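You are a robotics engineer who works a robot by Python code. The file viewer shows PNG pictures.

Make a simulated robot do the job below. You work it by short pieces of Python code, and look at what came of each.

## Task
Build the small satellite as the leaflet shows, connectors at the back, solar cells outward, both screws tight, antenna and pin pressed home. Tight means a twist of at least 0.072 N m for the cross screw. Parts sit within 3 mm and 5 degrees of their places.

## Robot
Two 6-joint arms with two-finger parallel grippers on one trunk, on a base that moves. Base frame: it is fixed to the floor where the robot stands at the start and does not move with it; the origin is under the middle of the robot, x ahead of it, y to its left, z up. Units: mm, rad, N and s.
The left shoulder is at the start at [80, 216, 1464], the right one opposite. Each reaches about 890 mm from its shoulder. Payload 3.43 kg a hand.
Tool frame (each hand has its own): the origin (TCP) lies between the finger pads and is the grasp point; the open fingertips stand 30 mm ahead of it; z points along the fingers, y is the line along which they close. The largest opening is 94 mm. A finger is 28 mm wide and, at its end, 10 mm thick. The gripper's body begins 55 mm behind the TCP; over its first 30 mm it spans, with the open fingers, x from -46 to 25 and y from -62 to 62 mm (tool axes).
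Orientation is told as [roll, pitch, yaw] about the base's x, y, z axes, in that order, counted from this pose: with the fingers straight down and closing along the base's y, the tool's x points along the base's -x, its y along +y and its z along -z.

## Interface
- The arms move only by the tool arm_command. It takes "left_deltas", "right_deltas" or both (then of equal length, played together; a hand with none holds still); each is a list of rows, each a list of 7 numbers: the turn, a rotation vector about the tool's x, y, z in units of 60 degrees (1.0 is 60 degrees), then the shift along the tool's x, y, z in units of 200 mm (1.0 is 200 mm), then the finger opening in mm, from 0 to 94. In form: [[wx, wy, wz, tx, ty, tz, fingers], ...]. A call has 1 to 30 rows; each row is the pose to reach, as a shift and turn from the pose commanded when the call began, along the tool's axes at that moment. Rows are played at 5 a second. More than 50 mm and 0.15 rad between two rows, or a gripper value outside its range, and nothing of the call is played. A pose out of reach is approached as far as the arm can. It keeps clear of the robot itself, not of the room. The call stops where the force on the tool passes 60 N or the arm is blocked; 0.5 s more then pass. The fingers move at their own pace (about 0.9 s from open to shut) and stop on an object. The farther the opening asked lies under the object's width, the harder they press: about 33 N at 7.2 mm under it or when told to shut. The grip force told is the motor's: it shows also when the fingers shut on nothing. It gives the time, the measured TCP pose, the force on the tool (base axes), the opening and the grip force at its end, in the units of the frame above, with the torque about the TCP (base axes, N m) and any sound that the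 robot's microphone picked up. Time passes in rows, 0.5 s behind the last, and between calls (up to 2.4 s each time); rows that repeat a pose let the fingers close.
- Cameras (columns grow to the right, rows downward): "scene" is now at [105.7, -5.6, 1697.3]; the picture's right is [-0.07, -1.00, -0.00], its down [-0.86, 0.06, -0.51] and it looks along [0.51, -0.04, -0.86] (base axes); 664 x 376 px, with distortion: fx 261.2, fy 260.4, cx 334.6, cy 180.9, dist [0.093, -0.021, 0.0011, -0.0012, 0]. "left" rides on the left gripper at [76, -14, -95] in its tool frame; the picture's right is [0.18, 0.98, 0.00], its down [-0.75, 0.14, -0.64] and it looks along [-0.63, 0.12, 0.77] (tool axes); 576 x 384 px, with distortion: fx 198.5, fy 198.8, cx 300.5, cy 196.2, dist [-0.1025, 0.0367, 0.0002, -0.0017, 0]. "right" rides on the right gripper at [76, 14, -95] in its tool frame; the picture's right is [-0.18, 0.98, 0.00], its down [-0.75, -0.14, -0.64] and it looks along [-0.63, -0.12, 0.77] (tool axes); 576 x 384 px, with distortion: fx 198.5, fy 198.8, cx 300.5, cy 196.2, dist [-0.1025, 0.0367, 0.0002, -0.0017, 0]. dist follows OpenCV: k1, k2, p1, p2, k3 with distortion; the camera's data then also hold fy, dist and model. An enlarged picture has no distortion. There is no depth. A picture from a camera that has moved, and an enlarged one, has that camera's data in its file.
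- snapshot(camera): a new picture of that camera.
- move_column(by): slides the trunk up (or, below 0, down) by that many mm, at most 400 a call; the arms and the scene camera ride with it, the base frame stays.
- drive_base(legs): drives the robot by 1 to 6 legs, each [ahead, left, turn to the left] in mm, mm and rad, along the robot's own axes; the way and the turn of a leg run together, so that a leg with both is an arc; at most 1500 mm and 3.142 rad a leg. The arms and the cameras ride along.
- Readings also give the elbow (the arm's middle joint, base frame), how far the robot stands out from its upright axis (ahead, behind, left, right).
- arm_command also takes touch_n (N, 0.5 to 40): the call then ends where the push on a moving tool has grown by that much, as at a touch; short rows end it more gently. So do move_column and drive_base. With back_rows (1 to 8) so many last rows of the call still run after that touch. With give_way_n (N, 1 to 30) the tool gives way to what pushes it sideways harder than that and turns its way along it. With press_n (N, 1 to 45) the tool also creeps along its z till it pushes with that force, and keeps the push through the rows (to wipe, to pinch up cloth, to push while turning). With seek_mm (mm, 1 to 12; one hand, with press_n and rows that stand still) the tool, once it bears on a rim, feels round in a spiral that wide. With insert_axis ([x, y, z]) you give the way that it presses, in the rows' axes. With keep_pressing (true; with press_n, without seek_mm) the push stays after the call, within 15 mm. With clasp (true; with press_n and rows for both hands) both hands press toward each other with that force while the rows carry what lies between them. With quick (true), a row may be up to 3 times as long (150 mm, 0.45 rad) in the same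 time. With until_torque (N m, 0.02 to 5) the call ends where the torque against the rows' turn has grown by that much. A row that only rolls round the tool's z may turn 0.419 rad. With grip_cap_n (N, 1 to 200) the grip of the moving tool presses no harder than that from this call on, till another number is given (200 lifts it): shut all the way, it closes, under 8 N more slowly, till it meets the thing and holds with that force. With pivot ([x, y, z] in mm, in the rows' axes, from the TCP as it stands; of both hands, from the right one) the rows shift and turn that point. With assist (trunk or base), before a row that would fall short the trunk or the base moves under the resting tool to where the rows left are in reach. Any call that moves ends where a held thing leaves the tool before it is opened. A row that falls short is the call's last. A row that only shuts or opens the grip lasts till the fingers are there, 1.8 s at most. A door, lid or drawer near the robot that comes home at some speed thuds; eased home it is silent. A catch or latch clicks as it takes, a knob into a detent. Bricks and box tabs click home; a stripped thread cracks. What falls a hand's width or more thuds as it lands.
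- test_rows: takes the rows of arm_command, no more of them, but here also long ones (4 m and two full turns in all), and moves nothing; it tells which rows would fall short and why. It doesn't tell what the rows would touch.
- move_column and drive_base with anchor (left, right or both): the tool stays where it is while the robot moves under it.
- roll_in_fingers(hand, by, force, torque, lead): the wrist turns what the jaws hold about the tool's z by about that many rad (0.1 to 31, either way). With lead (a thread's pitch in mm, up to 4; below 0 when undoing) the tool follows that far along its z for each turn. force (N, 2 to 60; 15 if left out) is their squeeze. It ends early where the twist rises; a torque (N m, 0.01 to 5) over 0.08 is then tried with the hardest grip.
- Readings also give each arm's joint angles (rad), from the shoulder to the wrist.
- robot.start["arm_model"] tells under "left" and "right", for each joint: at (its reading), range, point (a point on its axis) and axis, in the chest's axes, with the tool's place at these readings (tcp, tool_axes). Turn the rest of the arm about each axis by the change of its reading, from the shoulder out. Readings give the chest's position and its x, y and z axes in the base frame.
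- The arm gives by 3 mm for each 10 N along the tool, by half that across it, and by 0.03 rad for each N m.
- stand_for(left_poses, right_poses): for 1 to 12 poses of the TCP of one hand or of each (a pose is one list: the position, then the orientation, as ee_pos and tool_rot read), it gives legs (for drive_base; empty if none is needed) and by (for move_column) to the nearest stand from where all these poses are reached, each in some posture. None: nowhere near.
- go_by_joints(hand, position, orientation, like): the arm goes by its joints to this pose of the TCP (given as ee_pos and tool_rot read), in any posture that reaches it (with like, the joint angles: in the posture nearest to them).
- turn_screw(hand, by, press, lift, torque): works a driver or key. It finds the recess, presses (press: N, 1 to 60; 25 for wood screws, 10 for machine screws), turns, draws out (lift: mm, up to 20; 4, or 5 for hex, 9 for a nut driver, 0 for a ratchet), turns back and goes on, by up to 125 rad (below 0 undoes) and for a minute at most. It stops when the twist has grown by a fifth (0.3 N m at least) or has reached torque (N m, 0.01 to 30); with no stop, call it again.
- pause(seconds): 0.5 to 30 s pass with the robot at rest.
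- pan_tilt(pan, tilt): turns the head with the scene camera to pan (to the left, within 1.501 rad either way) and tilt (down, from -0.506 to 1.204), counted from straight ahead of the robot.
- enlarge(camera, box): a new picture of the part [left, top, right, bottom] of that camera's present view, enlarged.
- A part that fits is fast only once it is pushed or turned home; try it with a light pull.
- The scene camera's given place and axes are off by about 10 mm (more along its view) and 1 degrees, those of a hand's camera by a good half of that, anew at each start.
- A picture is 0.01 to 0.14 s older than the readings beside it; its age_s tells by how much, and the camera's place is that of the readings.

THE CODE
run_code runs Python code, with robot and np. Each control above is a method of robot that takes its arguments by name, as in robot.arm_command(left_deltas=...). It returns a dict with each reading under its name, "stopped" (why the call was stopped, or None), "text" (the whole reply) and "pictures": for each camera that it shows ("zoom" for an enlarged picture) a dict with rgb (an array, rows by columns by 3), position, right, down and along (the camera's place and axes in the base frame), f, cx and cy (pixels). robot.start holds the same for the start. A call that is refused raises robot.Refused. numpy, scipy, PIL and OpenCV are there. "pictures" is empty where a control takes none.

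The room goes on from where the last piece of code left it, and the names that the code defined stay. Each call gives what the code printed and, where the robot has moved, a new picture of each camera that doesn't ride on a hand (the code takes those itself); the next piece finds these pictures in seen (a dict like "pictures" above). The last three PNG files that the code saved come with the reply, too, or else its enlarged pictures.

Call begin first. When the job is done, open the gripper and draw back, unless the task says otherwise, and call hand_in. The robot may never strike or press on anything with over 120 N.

Request:
begin()

```text
The code runs in /workdir/runs/start0.
t: 0.0
left_ee_pos: [604.7, -53.7, 1125.6]
left_tool_rot: [0.001, -0.001, 0.0]
left_ft_force: [0.0, -0.2, 0.7]
left_wrist_torque: [0.0, -0.03, -0.03]
left_grip_width: 93.7
left_grasp_force: 0.0
left_joint angles: [-0.475, 0.791, 0.0, 1.197, 0.0, -1.988, 0.475]
left_elbow: [330.0, 86.9, 1234.9]
right_ee_pos: [359.8, -420.3, 998.2]
right_tool_rot: [-0.002, -0.001, -0.001]
right_ft_force: [0.4, 0.3, -0.2]
right_wrist_torque: [0.01, 0.02, 0.03]
right_grip_width: 94.0
right_grasp_force: 0.1
right_joint angles: [0.63, 0.016, 0.0, 1.997, 0.0, -2.011, -0.63]
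right_elbow: [115.2, -239.1, 1103.3]
trunk travel left (down, up): [-795.0, 45.0]
robot x, y, heading: [1.1, 0.9, -0.005]
stands out: [657.0, 332.0, 310.0, 482.0]
chest position: [-1.0, -0.0, 1464.2]
chest axes: [[1.0, 0.0, -0.0002], [0.0, 1.0, 0.0001], [0.0002, -0.0001, 1.0]]
head pan, tilt: [-0.073, 1.03]
at 0 s; pictures: scene
```

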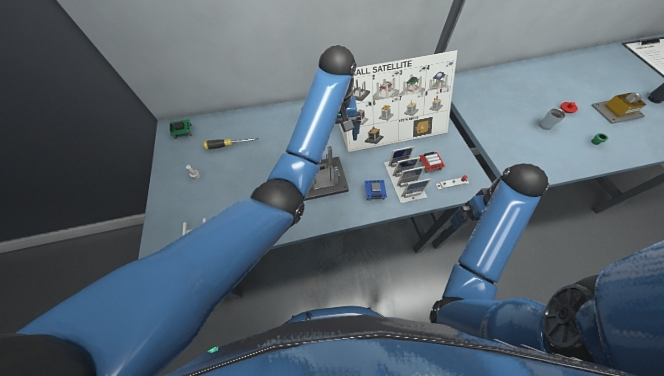

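```python
import pprint
print({k:(v if k not in('pictures','text') else None) for k,v in robot.start.items()})
for k,v in robot.start['pictures'].items():
    print(k,{a:b for a,b in v.items() if a!='rgb'})
r=robot.enlarge(camera='scene',box=[345,45,465,150])
print(r['text'])
r=robot.snapshot(camera='left')
from PIL import Image
Image.fromarray(r['pictures']['left']['rgb']).save('l.png')
print({a:b for a,b in r['pictures']['left'].items() if a!='rgb'})
r=robot.enlarge(camera='scene',box=[345,45,465,150])
Image.fromarray(r['pictures']['zoom']['rgb']).save('z.png')
r=robot.snapshot(camera='right')
Image.fromarray(r['pictures']['right']['rgb']).save('r.png')
```

```text
{'stopped': None, 'text': None, 't': 0.0, 'left_ee_pos': [604.7, -53.7, 1125.6], 'left_tool_rot': [0.001, -0.001, 0.0], 'left_ft_force': [0.0, -0.2, 0.7], 'left_wrist_torque': [0.0, -0.03, -0.03], 'left_grip_width': 93.7, 'left_grasp_force': 0.0, 'left_joint angles': [-0.475, 0.791, 0.0, 1.197, 0.0, -1.988, 0.475], 'left_elbow': [330.0, 86.9, 1234.9], 'right_ee_pos': [359.8, -420.3, 998.2], 'right_tool_rot': [-0.002, -0.001, -0.001], 'right_ft_force': [0.4, 0.3, -0.2], 'right_wrist_torque': [0.01, 0.02, 0.03], 'right_grip_width': 94.0, 'right_grasp_force': 0.1, 'right_joint angles': [0.63, 0.016, 0.0, 1.997, 0.0, -2.011, -0.63], 'right_elbow': [115.2, -239.1, 1103.3], 'trunk travel left (down, up)': [-795.0, 45.0], 'robot x, y, heading': [1.1, 0.9, -0.005], 'stands out': [657.0, 332.0, 310.0, 482.0], 'chest position': [-1.0, -0.0, 1464.2], 'chest axes': [[1.0, 0.0, -0.0002], [0.0, 1.0, 0.0001], [0.0002, -0.0001, 1.0]], 'head pan, tilt': [-0.073, 1.03], 'pictures': None, 'arm_model': {'left': {'at': [-0.47386, 0.79116, 0.0, 1.19695, 0.00017, -1.9881, 0.47438], 'range': [[-1.8675, 1.8675], [-1.15192, 2.16421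], [0.0, 0.0], [0.03491, 2.56563], [-2.86234, 2.86234], [-2.00713, 2.00713], [-3.00197, 3.00197]], 'point': [[79.6, 215.8, 102.1], [79.7, 215.8, 0.2], [148.5, 180.5, -76.2], [332.2, 86.3, -228.2], [428.2, 37.0, -220.8], [603.9, -53.1, -133.3], [603.9, -53.1, -203.3]], 'axis': [[-0.0002, 0.0001, 1.0], [-0.4563, -0.8898, 0.0], [0.0, 0.0, 0.0], [-0.4563, -0.8898, 0.0], [-0.8134, 0.4171, -0.4055], [-0.4564, -0.8898, 0.0001], [-0.0002, 0.0002, 1.0]], 'slides': [False, False, False, False, False, False, False], 'tcp': [603.9, -53.1, -338.3], 'tool_axes': [[-1.0, -0.0004, -0.0002], [-0.0004, 1.0, -0.0002], [0.0002, -0.0002, -1.0]]}, 'right': {'at': [0.63059, 0.01606, 0.0, 1.99666, -0.00017, -2.00992, -0.63041], 'range': [[-1.8675, 1.8675], [-1.15192, 2.16421], [0.0, 0.0], [0.03491, 2.56563], [-2.86234, 2.86234], [-2.00713, 2.00713], [-3.00197, 3.00197]], 'point': [[79.6, -215.5, 102.1], [79.7, -215.5, 0.3], [81.1, -216.5, -108.5], [114.3, -240.8, -361.5], [201.3, -304.2, -351.5], [358.9, -419.3, -259.1], [359.1, -419.4, -329.1]], 'axis': [[0.0002, -0.0001, -1.0], [-0.5896, -0.8077, -0.0001], [0.0, 0.0, 0.0], [-0.5896, -0.8077, -0.0001], [0.73, -0.5329, 0.4278], [-0.5896, -0.8077, 0.0], [0.0023, -0.0017, -1.0]], 'slides': [False, False, False, False, False, False, False], 'tcp': [359.4, -419.7, -464.1], 'tool_axes': [[-1.0, 0.0001, -0.0023], [0.0001, 1.0, -0.0017], [0.0023, -0.0017, -1.0]]}}}
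scene {'position': array([ 105.7,   -5.6, 1697.3]), 'right': array([-7.240e-02, -9.974e-01, -1.000e-04]), 'down': array([-0.8553,  0.0621, -0.5144]), 'along': array([ 0.513 , -0.0372, -0.8576]), 'f': 261.2, 'cx': 334.6, 'cy': 180.9, 'fy': 260.4, 'dist': array([ 0.093 , -0.021 ,  0.0011, -0.0012,  0.    ]), 'model': 'radial', 'age_s': 0.041}
right {'position': array([ 283.3, -405.3, 1094.2]), 'right': array([ 1.842e-01,  9.829e-01, -7.000e-04]), 'down': array([ 0.7521, -0.1404,  0.6439]), 'along': array([ 0.6327, -0.1191, -0.7652]), 'f': 198.5, 'cx': 300.5, 'cy': 196.2, 'fy': 198.8, 'dist': array([-0.1025,  0.0367,  0.0002, -0.0017,  0.    ]), 'model': 'radial', 'age_s': 0.038}
left {'position': array([ 528.5,  -67.4, 1218.6]), 'right': array([-1.835e-01,  9.830e-01,  1.000e-04]), 'down': array([0.7534, 0.1405, 0.6423]), 'along': array([ 0.6314,  0.1179, -0.7664]), 'f': 198.5, 'cx': 300.5, 'cy': 196.2, 'fy': 198.8, 'dist': array([-0.1025,  0.0367,  0.0002, -0.0017,  0.    ]), 'model': 'radial', 'age_s': 0.03}
3.66 times; it has an f, cx and cy of its own
{'position': array([ 528.5,  -67.4, 1218.6]), 'right': array([-1.835e-01,  9.830e-01,  1.000e-04]), 'down': array([0.7534, 0.1405, 0.6423]), 'along': array([ 0.6314,  0.1179, -0.7664]), 'f': 198.5, 'cx': 300.5, 'cy': 196.2, 'fy': 198.8, 'dist': array([-0.1025,  0.0367,  0.0002, -0.0017,  0.    ]), 'model': 'radial', 'age_s': 0.03}
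at 0 s; pictures: l.png, z.png, r.png
```

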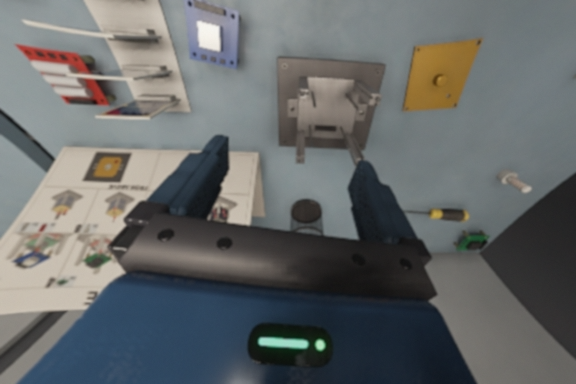

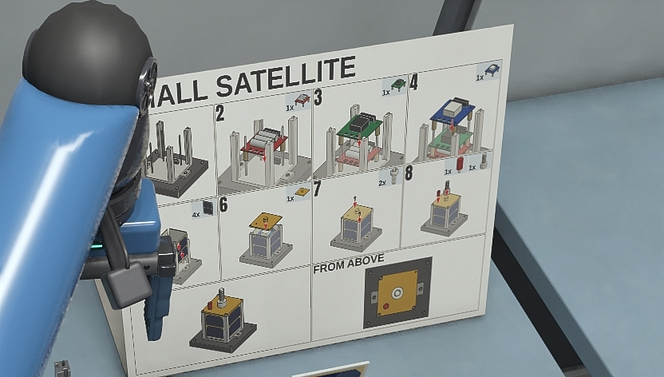

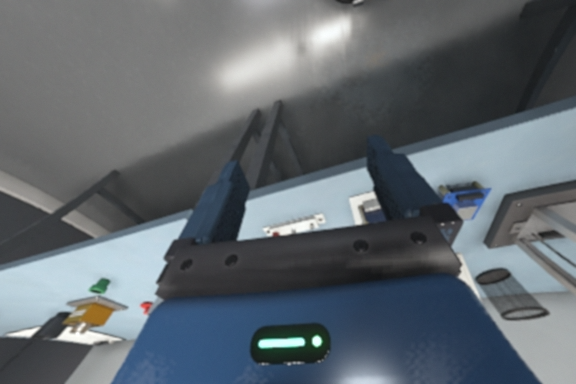

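```python
import cv2
from PIL import Image, ImageDraw
from scipy.spatial.transform import Rotation as Rot, Slerp
np.set_printoptions(precision=3,suppress=True,linewidth=160)
R0=np.diag([-1.,1,-1])
def rpy2R(r): return Rot.from_euler('xyz',r).as_matrix()@R0
def R2rpy(R): return Rot.from_matrix(R@R0.T).as_euler('xyz')
S=dict(robot.start)
def upd(r):
    for k,v in r.items():
        if k not in('pictures',): S[k]=v
    return r
def pose(h): return np.array(S[h+'_ee_pos'],float), rpy2R(S[h+'_tool_rot'])
GRIP={'left':94.,'right':94.}
def rows_to(h,p,R=None,g=None,step=40.,rstep=0.13,hold=0,p0R0=None):
    p0,Rc=pose(h) if p0R0 is None else p0R0
    if R is None: R=Rc
    if g is None: g=GRIP[h]
    d=Rc.T@(np.array(p,float)-p0); w=Rot.from_matrix(Rc.T@R).as_rotvec()
    n=int(max(1,np.ceil(np.linalg.norm(d)/step),np.ceil(np.linalg.norm(w)/rstep)))
    rows=[[*(w*i/n/(np.pi/3)),*(d*i/n/200),g] for i in range(1,n+1)]
    rows+= [rows[-1]]*hold
    return [[float(x) for x in r] for r in rows]
def brief(h,r=None):
    print(h,'p',np.array(S[h+'_ee_pos']),'rpy',np.array(S[h+'_tool_rot']),'F',S[h+'_ft_force'],'T',S[h+'_wrist_torque'],'w',S[h+'_grip_width'],'gf',S[h+'_grasp_force'],'stop',S.get('stopped'),'t',S['t'])
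def mv(h,p,R=None,g=None,step=40.,rstep=0.13,hold=0,v=True,**kw):
    if g is not None: GRIP[h]=g
    rows=rows_to(h,p,R,g,step,rstep,hold)
    assert len(rows)<=30, len(rows)
    r=upd(robot.arm_command(**{h+'_deltas':rows},**kw))
    if v: brief(h)
    return r
def save(pic,name,scale=1,rot=False):
    im=Image.fromarray(pic['rgb'])
    if rot: im=im.rotate(180)
    if scale!=1: im=im.resize((int(im.width*scale),int(im.height*scale)),Image.LANCZOS)
    im.save(name)
def snap(c): return robot.snapshot(camera=c)['pictures'][c]
def zoom(c,box): return robot.enlarge(camera=c,box=[float(b) for b in box])['pictures']['zoom']
def ray(pic,u,v):
    fx=pic['f']; fy=pic.get('fy',fx)
    K=np.array([[fx,0,pic['cx']],[0,fy,pic['cy']],[0,0,1.]])
    d=np.array(pic.get('dist',np.zeros(5)),float)
    x,y=cv2.undistortPointsIter(np.array([[[u,v]]],float),K,d,None,None,(3,100,1e-9))[0,0]
    w=x*np.array(pic['right'])+y*np.array(pic['down'])+np.array(pic['along'])
    return np.array(pic['position'],float), w/np.linalg.norm(w)
def onz(pic,u,v,z):
    o,w=ray(pic,u,v); return o+w*(z-o[2])/w[2]
def proj(pic,P):
    P=np.atleast_2d(np.array(P,float))-np.array(pic['position'])
    M=np.array([pic['right'],pic['down'],pic['along']]); Q=P@M.T
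    fx=pic['f']; fy=pic.get('fy',fx)
    K=np.array([[fx,0,pic['cx']],[0,fy,pic['cy']],[0,0,1.]])
    d=np.array(pic.get('dist',np.zeros(5)),float)
    return cv2.projectPoints(Q,np.zeros(3),np.zeros(3),K,d)[0][:,0]
def tri(obs):
    A=np.zeros((3,3));b=np.zeros(3);rs=[]
    for pic,u,v in obs:
        o,w=ray(pic,u,v);M=np.eye(3)-np.outer(w,w);A+=M;b+=M@o;rs.append((o,M))
    P=np.linalg.solve(A,b)
    return P,[round(float(np.linalg.norm(M@(P-o))),2) for o,M in rs]
L0=snap('left'); 
r=mv('left',[380,430,1150],rpy2R([0,0,0]))
print(r['text'])
```

```text
left p [ 601.   -44.9 1124.2] rpy [ 0.001 -0.001  0.   ] F [-0.6, -0.6, -0.7] T [0.01, -0.01, 0.0] w 93.7 gf 0.1 stop None t 0.9
t: 0.9
left_ee_pos: [601.0, -44.9, 1124.2]
left_tool_rot: [0.001, -0.001, 0.0]
left_ft_force: [-0.6, -0.6, -0.7]
left_wrist_torque: [0.01, -0.01, 0.0]
left_grip_width: 93.7
left_grasp_force: 0.1
left_joint angles: [-0.463, 0.766, 0.0, 1.243, 0.0, -2.011, 0.463]
left_elbow: [328.8, 92.2, 1226.4]
left hand out of reach, approached as far as the arm can: row 1 (row 1: joint 5 at its end (1 is at the shoulder); short by 29.0 mm and 0.0 rad)
right_ee_pos: [360.1, -420.6, 997.7]
right_tool_rot: [-0.002, -0.001, -0.001]
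right_ft_force: [0.0, -0.5, 1.5]
right_wrist_torque: [-0.04, 0.0, 0.02]
right_grip_width: 94.0
right_grasp_force: 0.1
right_joint angles: [0.63, 0.016, 0.0, 1.995, 0.0, -2.009, -0.63]
right_elbow: [115.2, -239.1, 1103.3]
left joints allow a turn about the tool's z of: [3.316, -2.443]
trunk travel left (down, up): [-795.0, 45.0]
robot x, y, heading: [1.1, 0.9, -0.005]
stands out: [653.0, 332.0, 309.0, 482.0]
chest position: [-0.8, -0.4, 1464.2]
chest axes: [[1.0, 0.0, -0.0003], [0.0, 1.0, 0.0004], [0.0003, -0.0004, 1.0]]
head pan, tilt: [-0.073, 1.03]
at 1 s; pictures: scene
```

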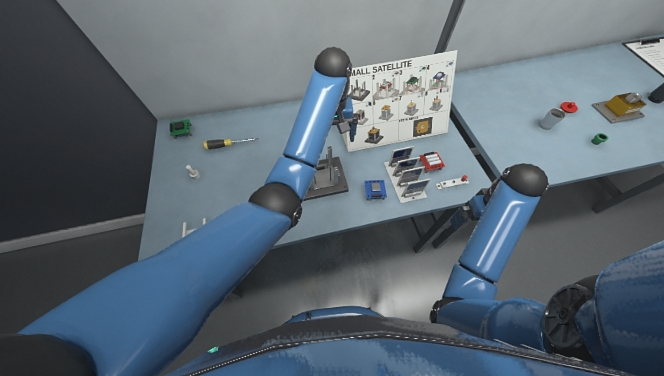

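```python
AM=robot.start['arm_model']
def FK(h,q,links=False):
    m=AM[h]; T=np.eye(4); pts=[]
    for i in range(7):
        a=np.array(m['axis'][i],float); p=np.array(m['point'][i],float)
        pts.append((T@np.r_[p,1])[:3])
        if np.linalg.norm(a)<.5: continue
        Rj=Rot.from_rotvec(a/np.linalg.norm(a)*(q[i]-m['at'][i])).as_matrix()
        Tj=np.eye(4);Tj[:3,:3]=Rj;Tj[:3,3]=p-Rj@p;T=T@Tj
    C=np.array(S['chest axes']).T; c=np.array(S['chest position'])
    p=c+C@(T@np.r_[m['tcp'],1])[:3]; R=C@T[:3,:3]@np.array(m['tool_axes']).T
    if links: return p,R,[c+C@x for x in pts]
    return p,R
from scipy.optimize import least_squares
def IK(h,p,R,q0=None):
    m=AM[h]; idx=[0,1,3,4,5,6]
    q0=np.array(S[h+'_joint angles'] if q0 is None else q0,float)
    lo=np.array([m['range'][i][0] for i in idx]);hi=np.array([m['range'][i][1] for i in idx])
    def f(x):
        q=np.zeros(7);q[idx]=x;pp,RR=FK(h,q)
        return np.r_[pp-p,300*Rot.from_matrix(RR@R.T).as_rotvec()]
    s=least_squares(f,np.clip(q0[idx],lo+1e-3,hi-1e-3),bounds=(lo,hi))
    q=np.zeros(7);q[idx]=s.x
    return q,round(float(np.linalg.norm(s.fun)),1)
print(FK('left',S['left_joint angles'])[0])
sc=robot.start['pictures']['scene']
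print(tri([(sc,375,187),(L0,210,36)]))
print(tri([(sc,181,127),(L0,472,240)]))
print(tri([(sc,348,188),(L0,278,58)]))
for z in (850,880,900):
    print(z,[onz(sc,*p,z).round() for p in [(157,120),(138,260),(345,228),(495,195),(455,75),(215,145),(193,173),(375,188),(410,180),(432,162),(452,183),(351,151),(447,133)]])
```

```text
[ 598.478  -43.921 1124.995]
(array([ 545.125, -179.82 ,  905.438]), [1.47, 1.47])
(array([918.582, 576.572, 847.987]), [3.47, 3.47])
(array([556.611, -90.088, 888.597]), [4.06, 4.06])
850 [array([966., 680., 850.]), array([374., 580., 850.]), array([423., -64., 850.]), array([ 513., -609.,  850.]), array([1167., -665.,  850.]), array([817., 426., 850.]), array([686., 485., 850.]), array([ 571., -190.,  850.]), array([ 596., -326.,  850.]), array([ 671., -428.,  850.]), array([ 572., -476.,  850.]), array([ 749., -119.,  850.]), array([ 812., -527.,  850.])]
880 [array([935., 656., 880.]), array([364., 559., 880.]), array([412., -62., 880.]), array([ 499., -587.,  880.]), array([1129., -642.,  880.]), array([792., 411., 880.]), array([665., 468., 880.]), array([ 554., -183.,  880.]), array([ 579., -315.,  880.]), array([ 651., -413.,  880.]), array([ 556., -459.,  880.]), array([ 726., -115.,  880.]), array([ 787., -509.,  880.])]
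900 [array([915., 639., 900.]), array([358., 545., 900.]), array([404., -61., 900.]), array([ 489., -573.,  900.]), array([1104., -626.,  900.]), array([775., 401., 900.]), array([652., 456., 900.]), array([ 543., -179.,  900.]), array([ 567., -307.,  900.]), array([ 638., -403.,  900.]), array([ 545., -448.,  900.]), array([ 711., -112.,  900.]), array([ 770., -496.,  900.])]
at 1 s; pictures: none, as the robot has not moved
```

```python
Rd=rpy2R([0,0,0])
LP=[L0]
for p in ([660,80,1125],[680,250,1125],[640,430,1125]):
    print(IK('left',np.array(p),Rd))
    r=mv('left',p,Rd)
    LP.append(snap('left'))
for i in (1,2,3): save(LP[i],f'l{i}.png',1.5,True)
```

```text
(array([-0.229,  0.815,  0.   ,  1.148,  0.   , -1.963,  0.229]), 0.0)
left p [ 660.7   79.2 1125.5] rpy [-0.001  0.001  0.   ] F [0.1, 1.0, 1.2] T [0.01, 0.0, 0.01] w 93.7 gf 0.0 stop None t 2.3
(array([ 0.056,  0.833,  0.   ,  1.113, -0.   , -1.947, -0.056]), 0.0)
left p [ 678.4  251.6 1122. ] rpy [-0.005  0.003 -0.002] F [0.5, -0.8, 0.0] T [0.02, -0.03, -0.01] w 93.7 gf 0.0 stop None t 3.7
(array([ 0.362,  0.824,  0.   ,  1.133, -0.001, -1.957, -0.363]), 0.0)
left p [ 641.   427.7 1128.2] rpy [-0.004  0.001 -0.002] F [-0.2, 1.5, 0.1] T [-0.03, 0.02, -0.01] w 93.7 gf 0.1 stop None t 5.2
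at 5 s; pictures: scene, l1.png, l2.png, l3.png
```

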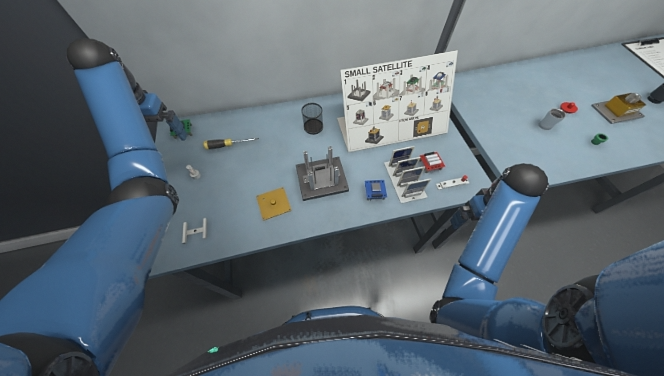

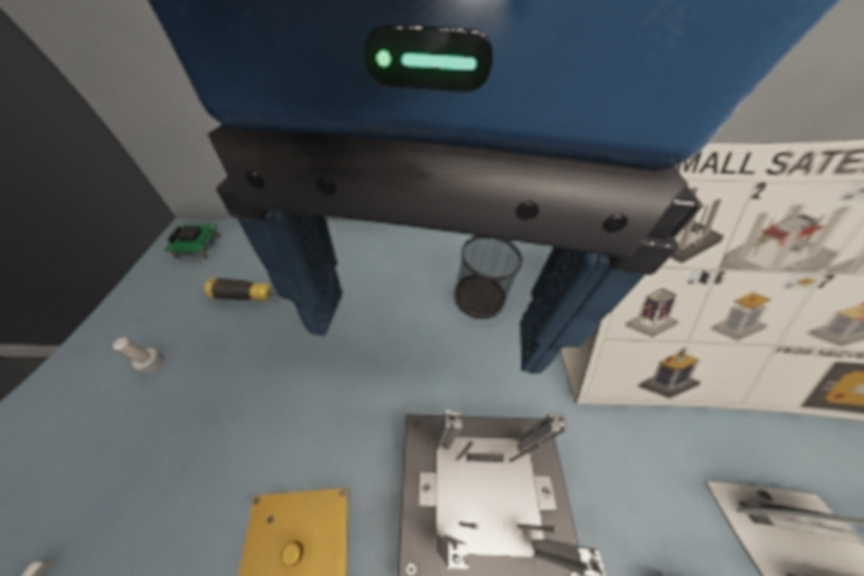

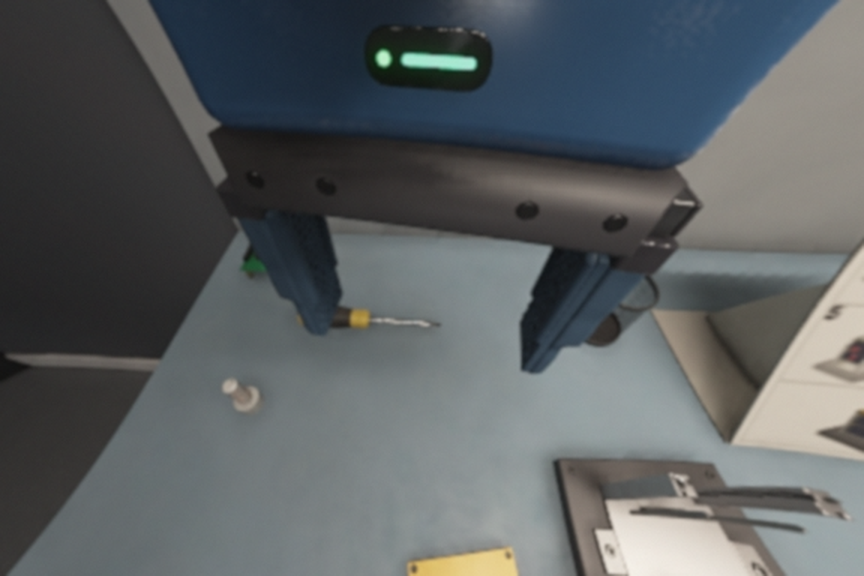

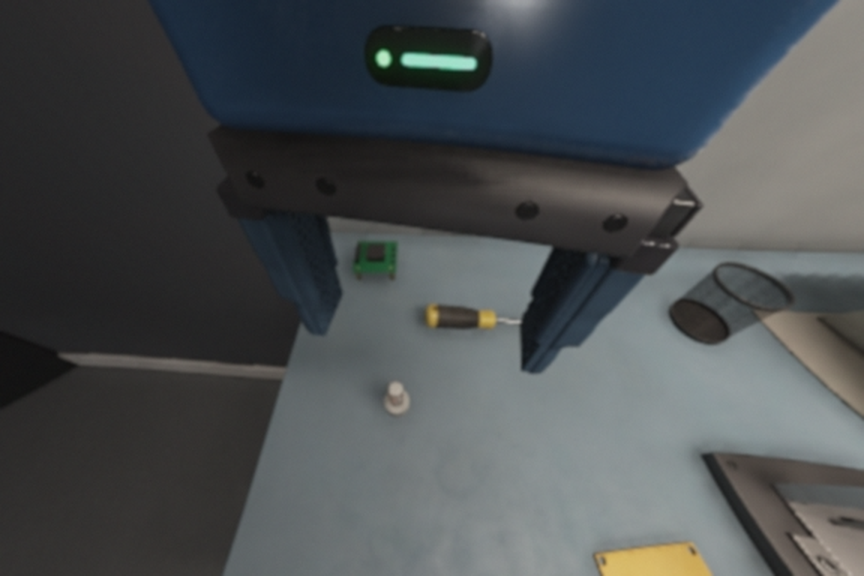

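```python
z=zoom('scene',[338,60,402,110]); save(z,'a.png',1.6); print(z['rgb'].shape)
z=zoom('scene',[396,52,460,102]); save(z,'b.png',1.6)
z=zoom('scene',[338,95,460,155]); save(z,'c.png',1.8)
```

```text
(377, 664, 3)
at 5 s; pictures: a.png, b.png, c.png
```

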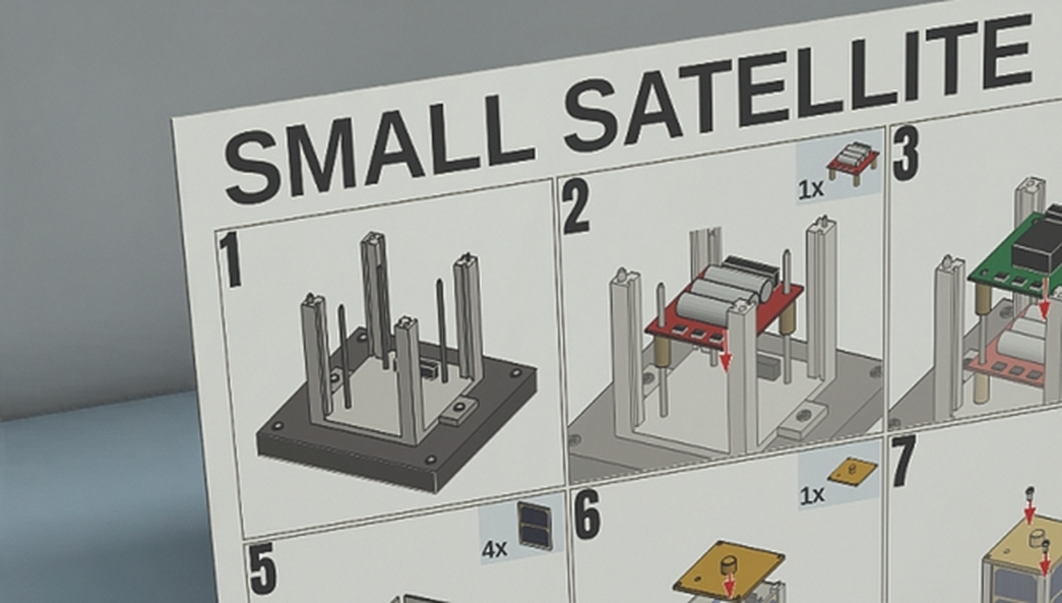

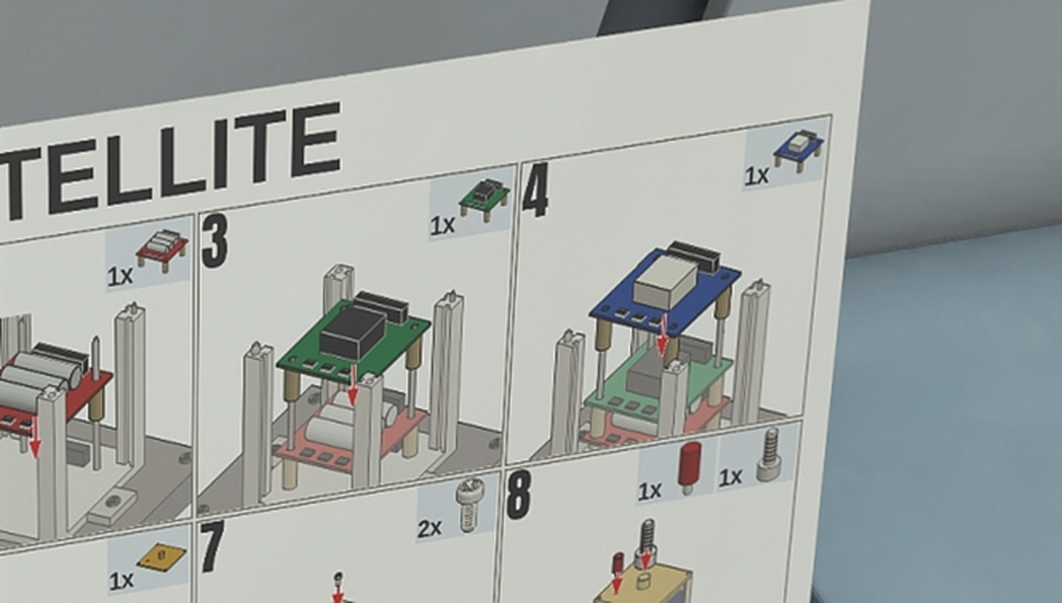

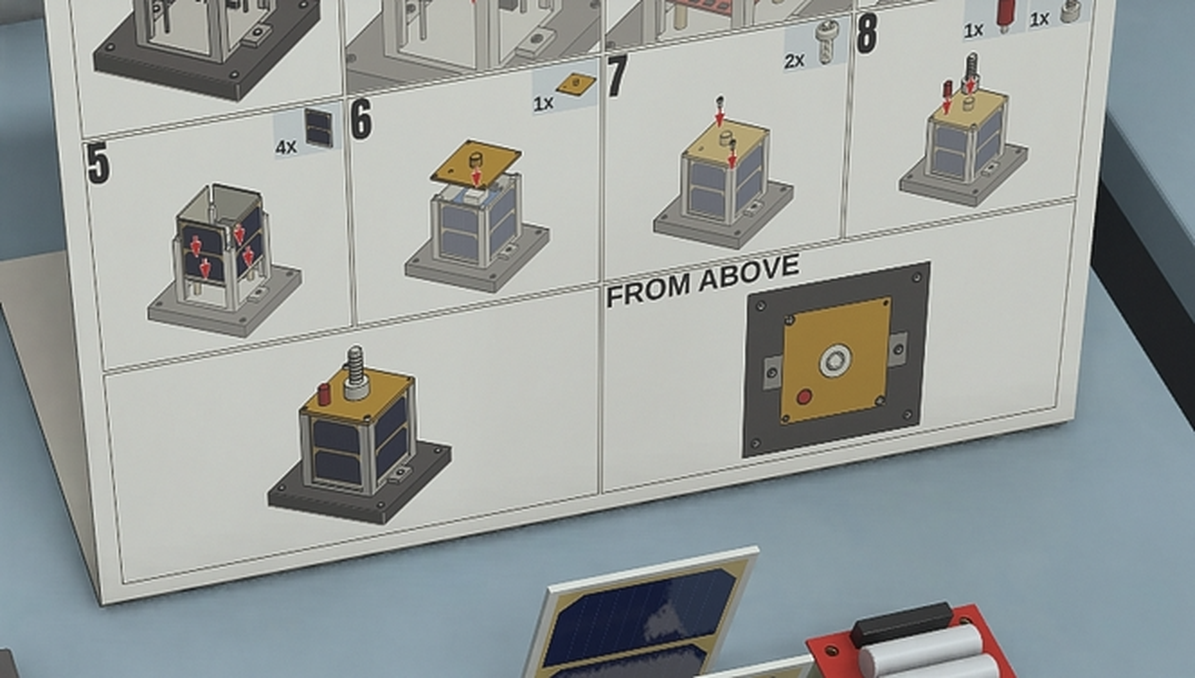

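```python
z=zoom('scene',[355,135,485,210]); save(z,'a.png',1.8); print(z['rgb'].shape)
z=zoom('scene',[245,135,360,225]); save(z,'b.png',1.8)
z=zoom('scene',[155,110,285,250]); save(z,'c.png',2)
```

```text
(377, 664, 3)
at 5 s; pictures: a.png, b.png, c.png
```

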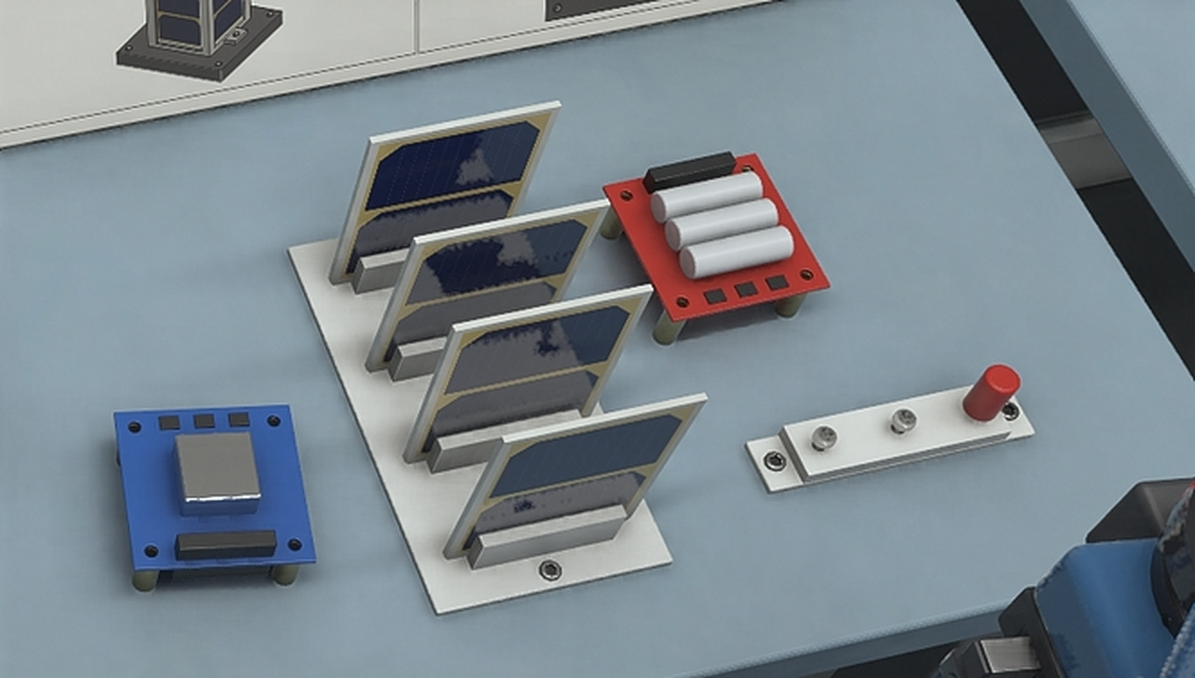

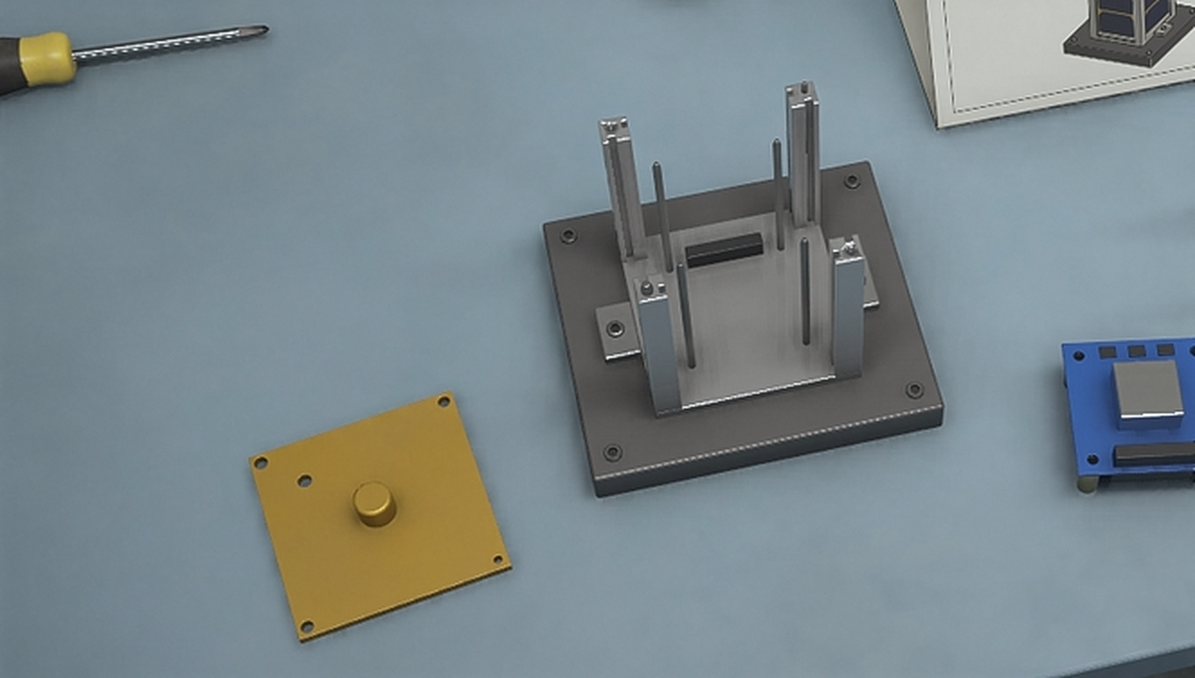

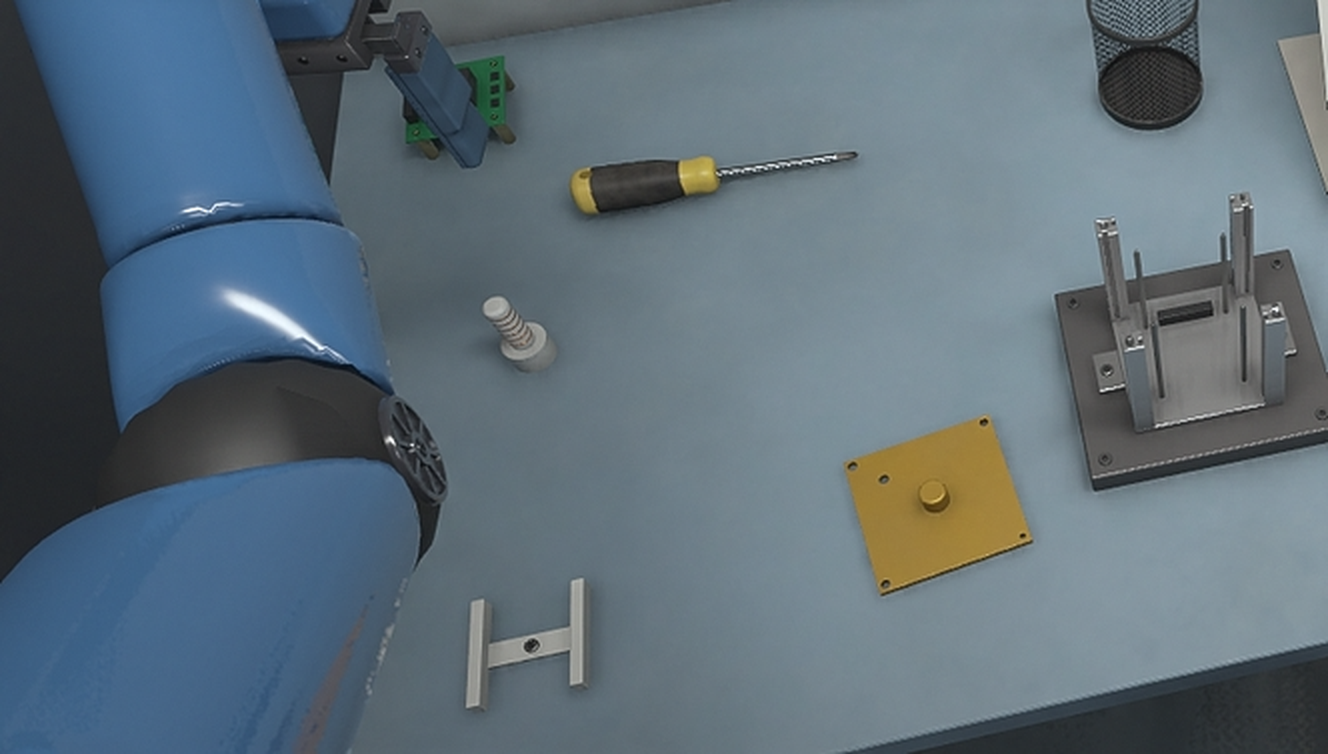

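```python
def zc(c,u,v,w=None):
    # zoom centred
    W,H=(664,376) if c=='scene' else (576,384)
    if w is None: w=W/6
    h=w*H/W
    return zoom(c,[u-w/2,v-h/2,u+w/2,v+h/2])
z=zc('scene',423,127,50); save(z,'a.png',1.6)
z=zc('scene',424,104,60); save(z,'b.png',1.6)
z=zc('scene',372,112,60); save(z,'c.png',1.6)
```

```text
at 5 s; pictures: a.png, b.png, c.png
```

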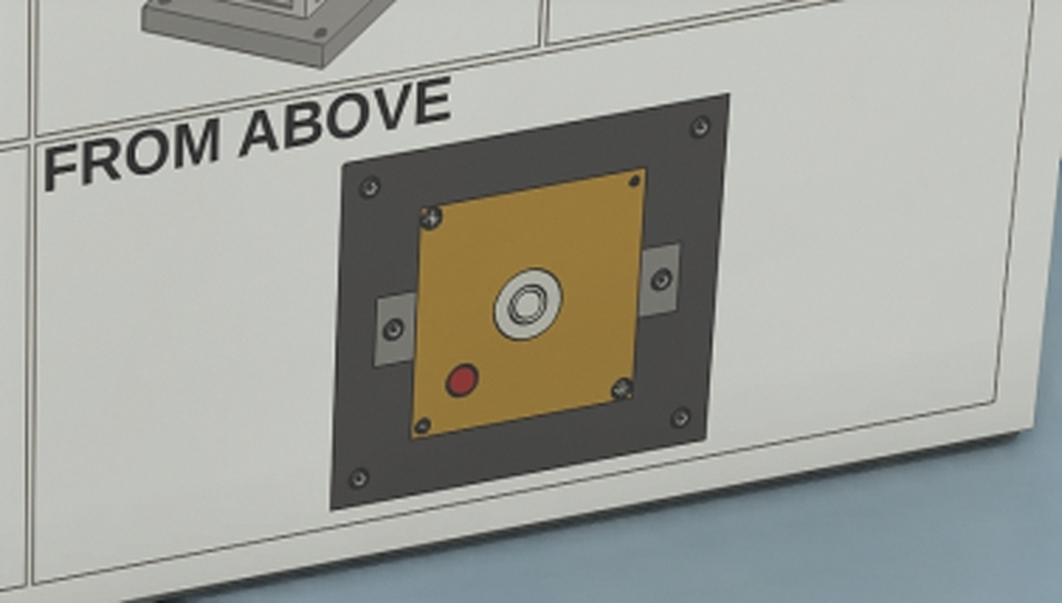

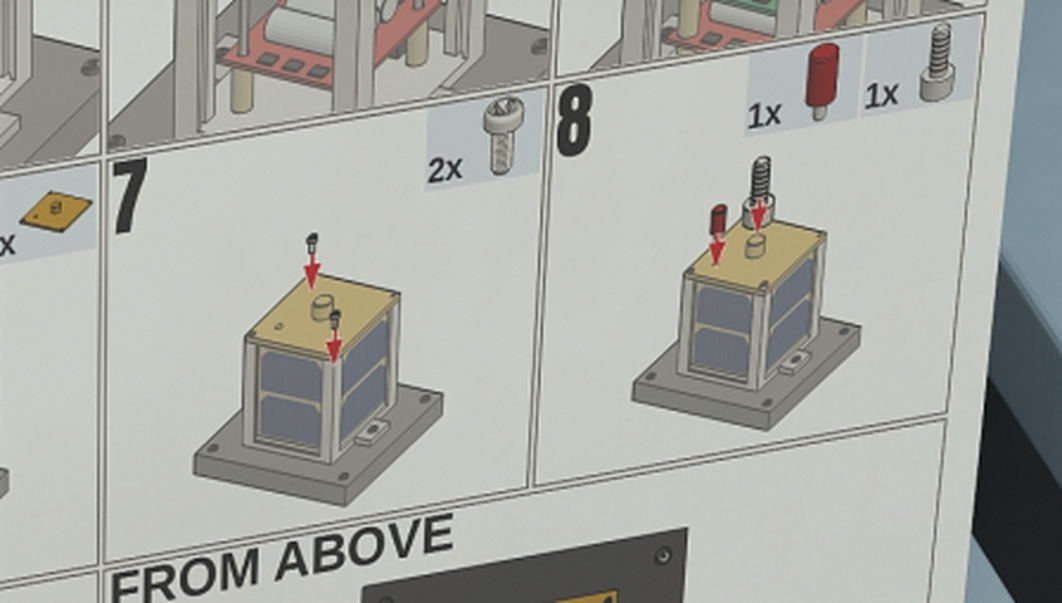

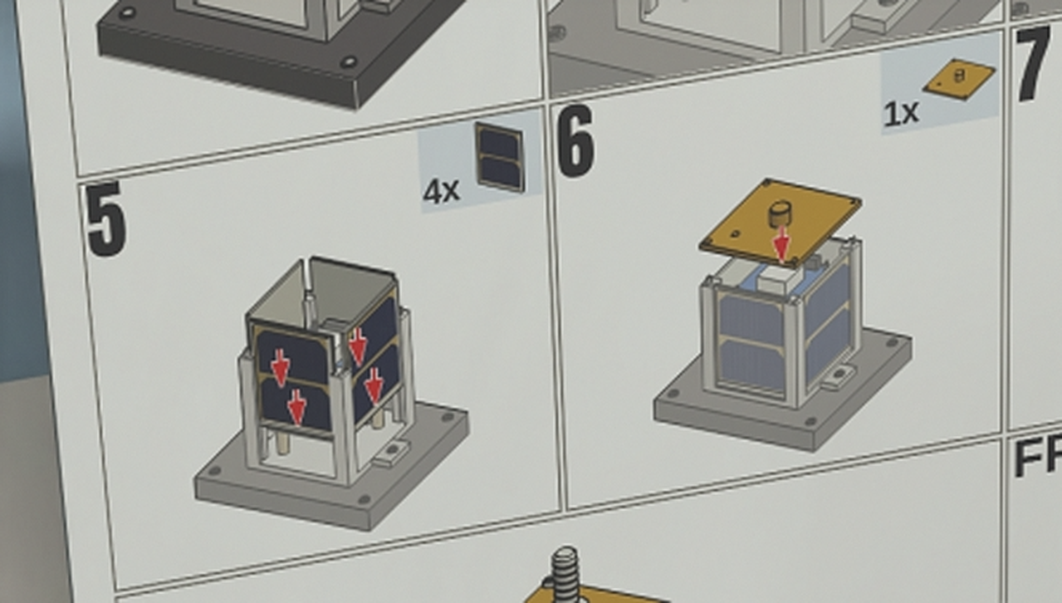

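```python
import time
t=time.time(); z=zc('left',300,100); print(time.time()-t, z['rgb'].shape,{a:b for a,b in z.items() if a!='rgb'})
t=time.time(); zs=zc('scene',321,175); print(time.time()-t,{a:b for a,b in zs.items() if a!='rgb'})
save(zs,'a.png',2)
print(robot.stand_for(left_poses=[[900,560,920,0,0,0],[900,560,1000,0,0,0]]))
```

```text
0.7643883228302002 (384, 576, 3) {'position': array([ 564.7,  414.1, 1222.8]), 'right': array([-0.183,  0.983, -0.002]), 'down': array([0.754, 0.142, 0.641]), 'along': array([ 0.63 ,  0.116, -0.767]), 'f': 1100.0, 'cx': 289.5, 'cy': 742.9, 'age_s': 0.034}
0.6980915069580078 {'position': array([ 105.3,   -4.1, 1697.3]), 'right': array([-0.072, -0.997,  0.001]), 'down': array([-0.855,  0.062, -0.515]), 'along': array([ 0.513, -0.038, -0.857]), 'f': 1570.2, 'cx': 412.3, 'cy': 223.8, 'age_s': 0.045}
{'stopped': None, 'text': 'legs: [[225.0, 150.0, 0.0], [0.0, 0.0, -0.524]]\nby: -100.0', 'legs': [[225.0, 150.0, 0.0], [0.0, 0.0, -0.524]], 'by': -100.0, 'pictures': {}}
at 5 s; pictures: scene, a.png
```

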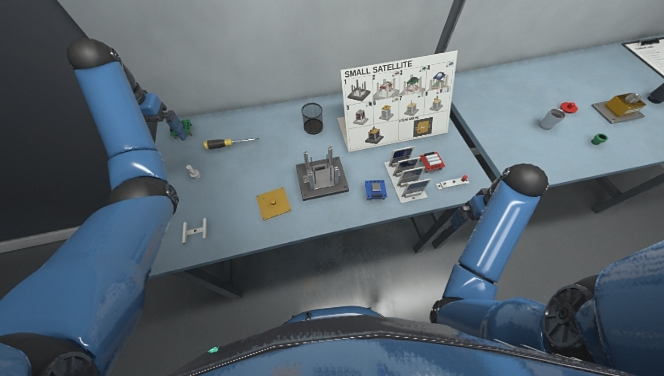

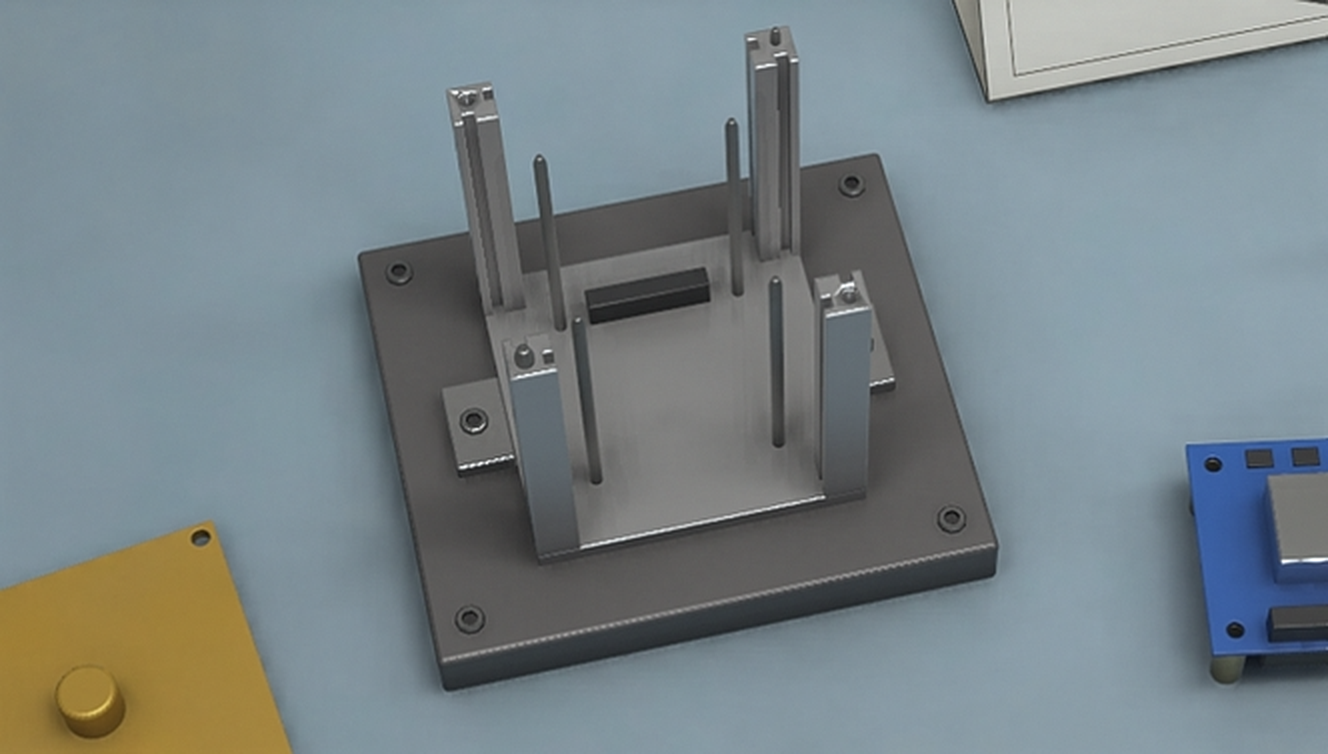

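```python
P1=LP[1]
def un(u,v,s=1.5,W=576,H=384): return (W-1-((u+.5)/s-.5), H-1-((v+.5)/s-.5))
print('BR post',tri([(zs,775/2,36/2),(P1,*un(558,422)),(LP[2],*un(832,503))]))
print('BL post',tri([(zs,467/2,99/2),(P1,*un(452,417)),(LP[2],*un(681,483))]))
print('FL post',tri([(zs,524/2,352/2),(P1,*un(456,553))]))
print('FR screw',tri([(zs,952/2,518/2),(L0,284,66),]))
print('FL screw',tri([(zs,470/2,618/2),(P1,*un(411,569))]))
for n,p in dict(BL=(399,272),BR=(852,184),FL=(470,618),FR=(952,518)).items(): print(n,onz(zs,p[0]/2,p[1]/2,892))
print('leaflet TL',tri([(sc,340,70),(P1,*un(640,150))]))
print('leaflet BL',tri([(zs,988/2,100/2),(P1,*un(578,403)),(LP[2],*un(732,443))]))
print('leaflet TR',tri([(sc,457,50),(L0,-20,312)]))
print('cup rim',tri([(sc,312,110),(P1,*un(491,258)),(LP[3],*un(752,287))]))
print('cup bot',tri([(sc,313,126),(P1,*un(480,297)),(LP[3],*un(699,320))]))
```

```text
BR post (array([665.452, -31.78 , 982.586]), [5.19, 4.7, 4.77])
BL post (array([654.1  ,  52.648, 980.779]), [5.22, 7.12, 3.25])
FL post (array([570.88 ,  38.852, 981.991]), [4.5, 4.5])
FR screw (array([565.988, -80.636, 881.761]), [4.19, 4.19])
FL screw (array([547.423,  63.415, 874.638]), [4.99, 4.99])
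BL [660.004  86.972 892.   ]
BR [683.265 -55.414 892.   ]
FL [537.306  66.815 892.   ]
FR [560.44  -75.537 892.   ]
leaflet TL (array([ 884.72 ,  -87.921, 1108.47 ]), [13.58, 13.58])
leaflet BL (array([ 727.709, -105.361,  867.141]), [3.51, 5.03, 4.25])
leaflet TR (array([ 994.047, -527.166, 1087.653]), [7.31, 7.31])
cup rim (array([870.851,  20.525, 948.044]), [13.76, 8.87, 7.95])
cup bot (array([870.585,  22.17 , 863.275]), [11.65, 10.51, 6.08])
at 5 s; pictures: none, as the robot has not moved
```

```python
def RY(yaw,pitch=0,roll=0):
    # tilt given in the yawed frame (degrees)
    return Rot.from_euler('z',yaw,degrees=True).as_matrix()@Rot.from_euler('xy',[roll,pitch],degrees=True).as_matrix()@R0
def pathok(h,p,R,start=None,q=None):
    p0,Rc=pose(h) if start is None else start
    q=S[h+'_joint angles'] if q is None else q
    w=Rot.from_matrix(Rc.T@R).as_rotvec(); d=np.array(p,float)-p0
    n=int(max(1,np.ceil(np.linalg.norm(d)/50),np.ceil(np.linalg.norm(w)/.15))); worst=0
    for i in range(1,n+1):
        q,e=IK(h,p0+d*i/n,Rc@Rot.from_rotvec(w*i/n).as_matrix(),q); worst=max(worst,e)
    return worst,q
T=np.array([610,5,900.])
def viewpose(T,R,d=165,h='left'):
    off=np.array([-16,3 if h=='left' else -3,d])
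    return T-R@off
views=[(0,0,0),(0,-20,0),(45,0,0),(90,0,0),(90,0,-20),(135,0,0),(60,-15,15),(-45,0,0),(-90,0,0),(-90,-15,0),(-45,-20,-15),(0,0,20),(0,0,-20)]
st=pose('left');q=S['left_joint angles']
st=(np.array([640,250,1080.]),Rd)
for v in views:
    R=RY(*v);p=viewpose(T,R)
    e,q=pathok('left',p,R,st,q); st=(p,R)
    print(v,p.round(),e,q)
```

```text
(0, 0, 0) [ 594.    2. 1065.] 0 [-0.396  0.643  0.     1.276 -0.001 -1.92   0.396]
(0, -20, 0) [ 539.    2. 1050.] 0 [-0.505  0.309  0.     1.736 -0.169 -1.735  0.451]
(45, 0, 0) [ 601.   -8. 1065.] 0 [-0.408  0.675  0.     1.218 -0.001 -1.894  1.194]
(90, 0, 0) [ 613.  -11. 1065.] 0 [-0.404  0.715  0.     1.145 -0.001 -1.86   1.975]
(90, 0, -20) [ 556.  -11. 1056.] 0 [-0.511  0.371  0.     1.662 -0.171 -1.725  2.029]
(135, 0, 0) [ 623.   -4. 1065.] 0 [-0.386  0.739  0.     1.1   -0.001 -1.84   2.742]
(60, -15, 15) [ 621.  -67. 1049.] 14.6 [-0.563  1.144  0.     0.218 -0.242 -1.613  1.662]
(-45, 0, 0) [ 597.   14. 1065.] 77.1 [-0.374  1.231  0.     0.035 -0.001 -1.41  -0.411]
(-90, 0, 0) [ 607.   21. 1065.] 76.2 [-0.356  1.234  0.     0.035 -0.001 -1.402 -1.214]
(-90, -15, 0) [ 607.   63. 1055.] 87.2 [-0.184  1.197  0.     0.035  0.277 -1.358 -1.484]
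(-45, -20, -15) [ 589.   83. 1045.] 108.1 [-0.086  1.143  0.     0.035  0.473 -1.328 -0.941]
(0, 0, 20) [ 594.  -54. 1054.] 112.1 [-0.586  1.217  0.     0.035 -0.292 -1.497  0.65 ]
(0, 0, -20) [ 594.   59. 1056.] 97.5 [-0.162  1.182  0.     0.035  0.373 -1.364  0.026]
at 5 s; pictures: none, as the robot has not moved
```

```python
for h in AM: AM[h]['range'][3]=[0.5,2.56]
def go(h,p,R=None,g=None,step=40.,rstep=0.13,v=True,force=False,**kw):
    if R is None: R=pose(h)[1]
    e,q=pathok(h,p,R)
    if e>2 and not force: raise RuntimeError(f'path not ok {e} {q}')
    if g is not None: GRIP[h]=g
    p0,Rc=pose(h)
    rows=rows_to(h,p,R,g,step,rstep)
    if len(rows)>30:
        w=Rot.from_matrix(Rc.T@R).as_rotvec()
        go(h,(p0+np.array(p))/2,Rc@Rot.from_rotvec(w/2).as_matrix(),g,step,rstep,False,force,**kw)
        return go(h,p,R,g,step,rstep,v,force,**kw)
    r=mv(h,p,R,g,step,rstep,v=v,**kw)
    for l in r['text'].split('\n'):
        if any(s in l for s in('reach','sound','stopped','heard','click','thud')): print('  !!',l)
    return r
def mosaic(c,box,s=4):
    # undistorted high-res picture of a box of the view, tiled from enlargements
    W,H=(664,376) if c=='scene' else (576,384)
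    tw,th=W/s,H/s
    nx=int(np.ceil((box[2]-box[0])/(tw*.8)));ny=int(np.ceil((box[3]-box[1])/(th*.8)))
    tiles=[]
    for j in range(ny):
        for i in range(nx):
            u=box[0]+(i+.5)*(box[2]-box[0])/nx; v=box[1]+(j+.5)*(box[3]-box[1])/ny
            u=np.clip(u,tw/2,W-tw/2);v=np.clip(v,th/2,H-th/2)
            tiles.append(zoom(c,[u-tw/2,v-th/2,u+tw/2,v+th/2]))
    return tiles
def zat(c,P,w=None,base=None):
    b=snap(c) if base is None else base
    u,v=proj(b,P)[0]
    W,H=(664,376) if c=='scene' else (576,384)
    if w is None: w=W/6
    h=w*H/W
    u=np.clip(u,w/2,W-w/2);v=np.clip(v,h/2,H-h/2)
    z=zc(c,u,v,w); z['cam']=c
    if c!='scene': z['tcp']=pose(c)
    return z
views=[(0,0,0),(0,-20,0),(45,0,0),(90,0,0),(90,0,-20),(135,0,0),(60,-15,0),(-45,0,0),(-90,0,0),(-90,-15,0),(-45,-20,-15),(0,-10,15),(0,0,-20)]
go('left',[640,250,1090],Rd)
st=pose('left');q=S['left_joint angles']
for v in views:
    R=RY(*v);p=viewpose(T,R)
    e,q=pathok('left',p,R,st,q); st=(p,R)
    print(v,p.round(),e,q)
go('left',viewpose(T,Rd),Rd)
b=snap('left');z=zat('left',T,200,b)
save(b,'a.png',1.5,True);save(z,'b.png',2,True)
```

```text
left p [ 642.3  253.2 1090.6] rpy [ 0.006 -0.01   0.002] F [-0.3, -0.3, 0.3] T [0.0, -0.01, 0.01] w 93.7 gf 0.0 stop None t 6.8
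(0, 0, 0) [ 594.    2. 1065.] 0 [-0.393  0.643  0.     1.28  -0.    -1.923  0.393]
(0, -20, 0) [ 539.    2. 1050.] 0 [-0.501  0.308  0.     1.74  -0.168 -1.737  0.447]
(45, 0, 0) [ 601.   -8. 1065.] 0 [-0.405  0.675  0.     1.222 -0.    -1.897  1.19 ]
(90, 0, 0) [ 613.  -11. 1065.] 0 [-0.401  0.715  0.     1.149 -0.    -1.864  1.971]
(90, 0, -20) [ 556.  -11. 1056.] 0 [-0.507  0.371  0.     1.667 -0.169 -1.728  2.025]
(135, 0, 0) [ 623.   -4. 1065.] 0 [-0.383  0.739  0.     1.105 -0.    -1.844  2.739]
(60, -15, 0) [ 584.  -47. 1055.] 0 [-0.572  0.667  0.     1.182 -0.273 -1.853  1.544]
(-45, 0, 0) [ 597.   14. 1065.] 0 [-0.371  0.636  0.     1.292 -0.    -1.928 -0.415]
(-90, 0, 0) [ 607.   21. 1065.] 0 [-0.353  0.658  0.     1.252 -0.    -1.91  -1.218]
(-90, -15, 0) [ 607.   63. 1055.] 0 [-0.185  0.57   0.     1.355  0.269 -1.865 -1.299]
(-45, -20, -15) [ 589.   83. 1045.] 0 [-0.095  0.452  0.     1.48   0.435 -1.81  -0.606]
(0, -10, 15) [ 567.  -41. 1053.] 0 [-0.598  0.601  0.     1.285 -0.33  -1.877  0.519]
(0, 0, -20) [ 594.   59. 1056.] 0 [-0.166  0.523  0.     1.42   0.36  -1.864  0.285]
left p [ 593.4   -0.9 1064.6] rpy [0.006 0.001 0.   ] F [-0.2, 0.7, -0.9] T [0.01, 0.01, 0.0] w 93.7 gf 0.1 stop None t 8.8
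at 9 s; pictures: scene, a.png, b.png
```

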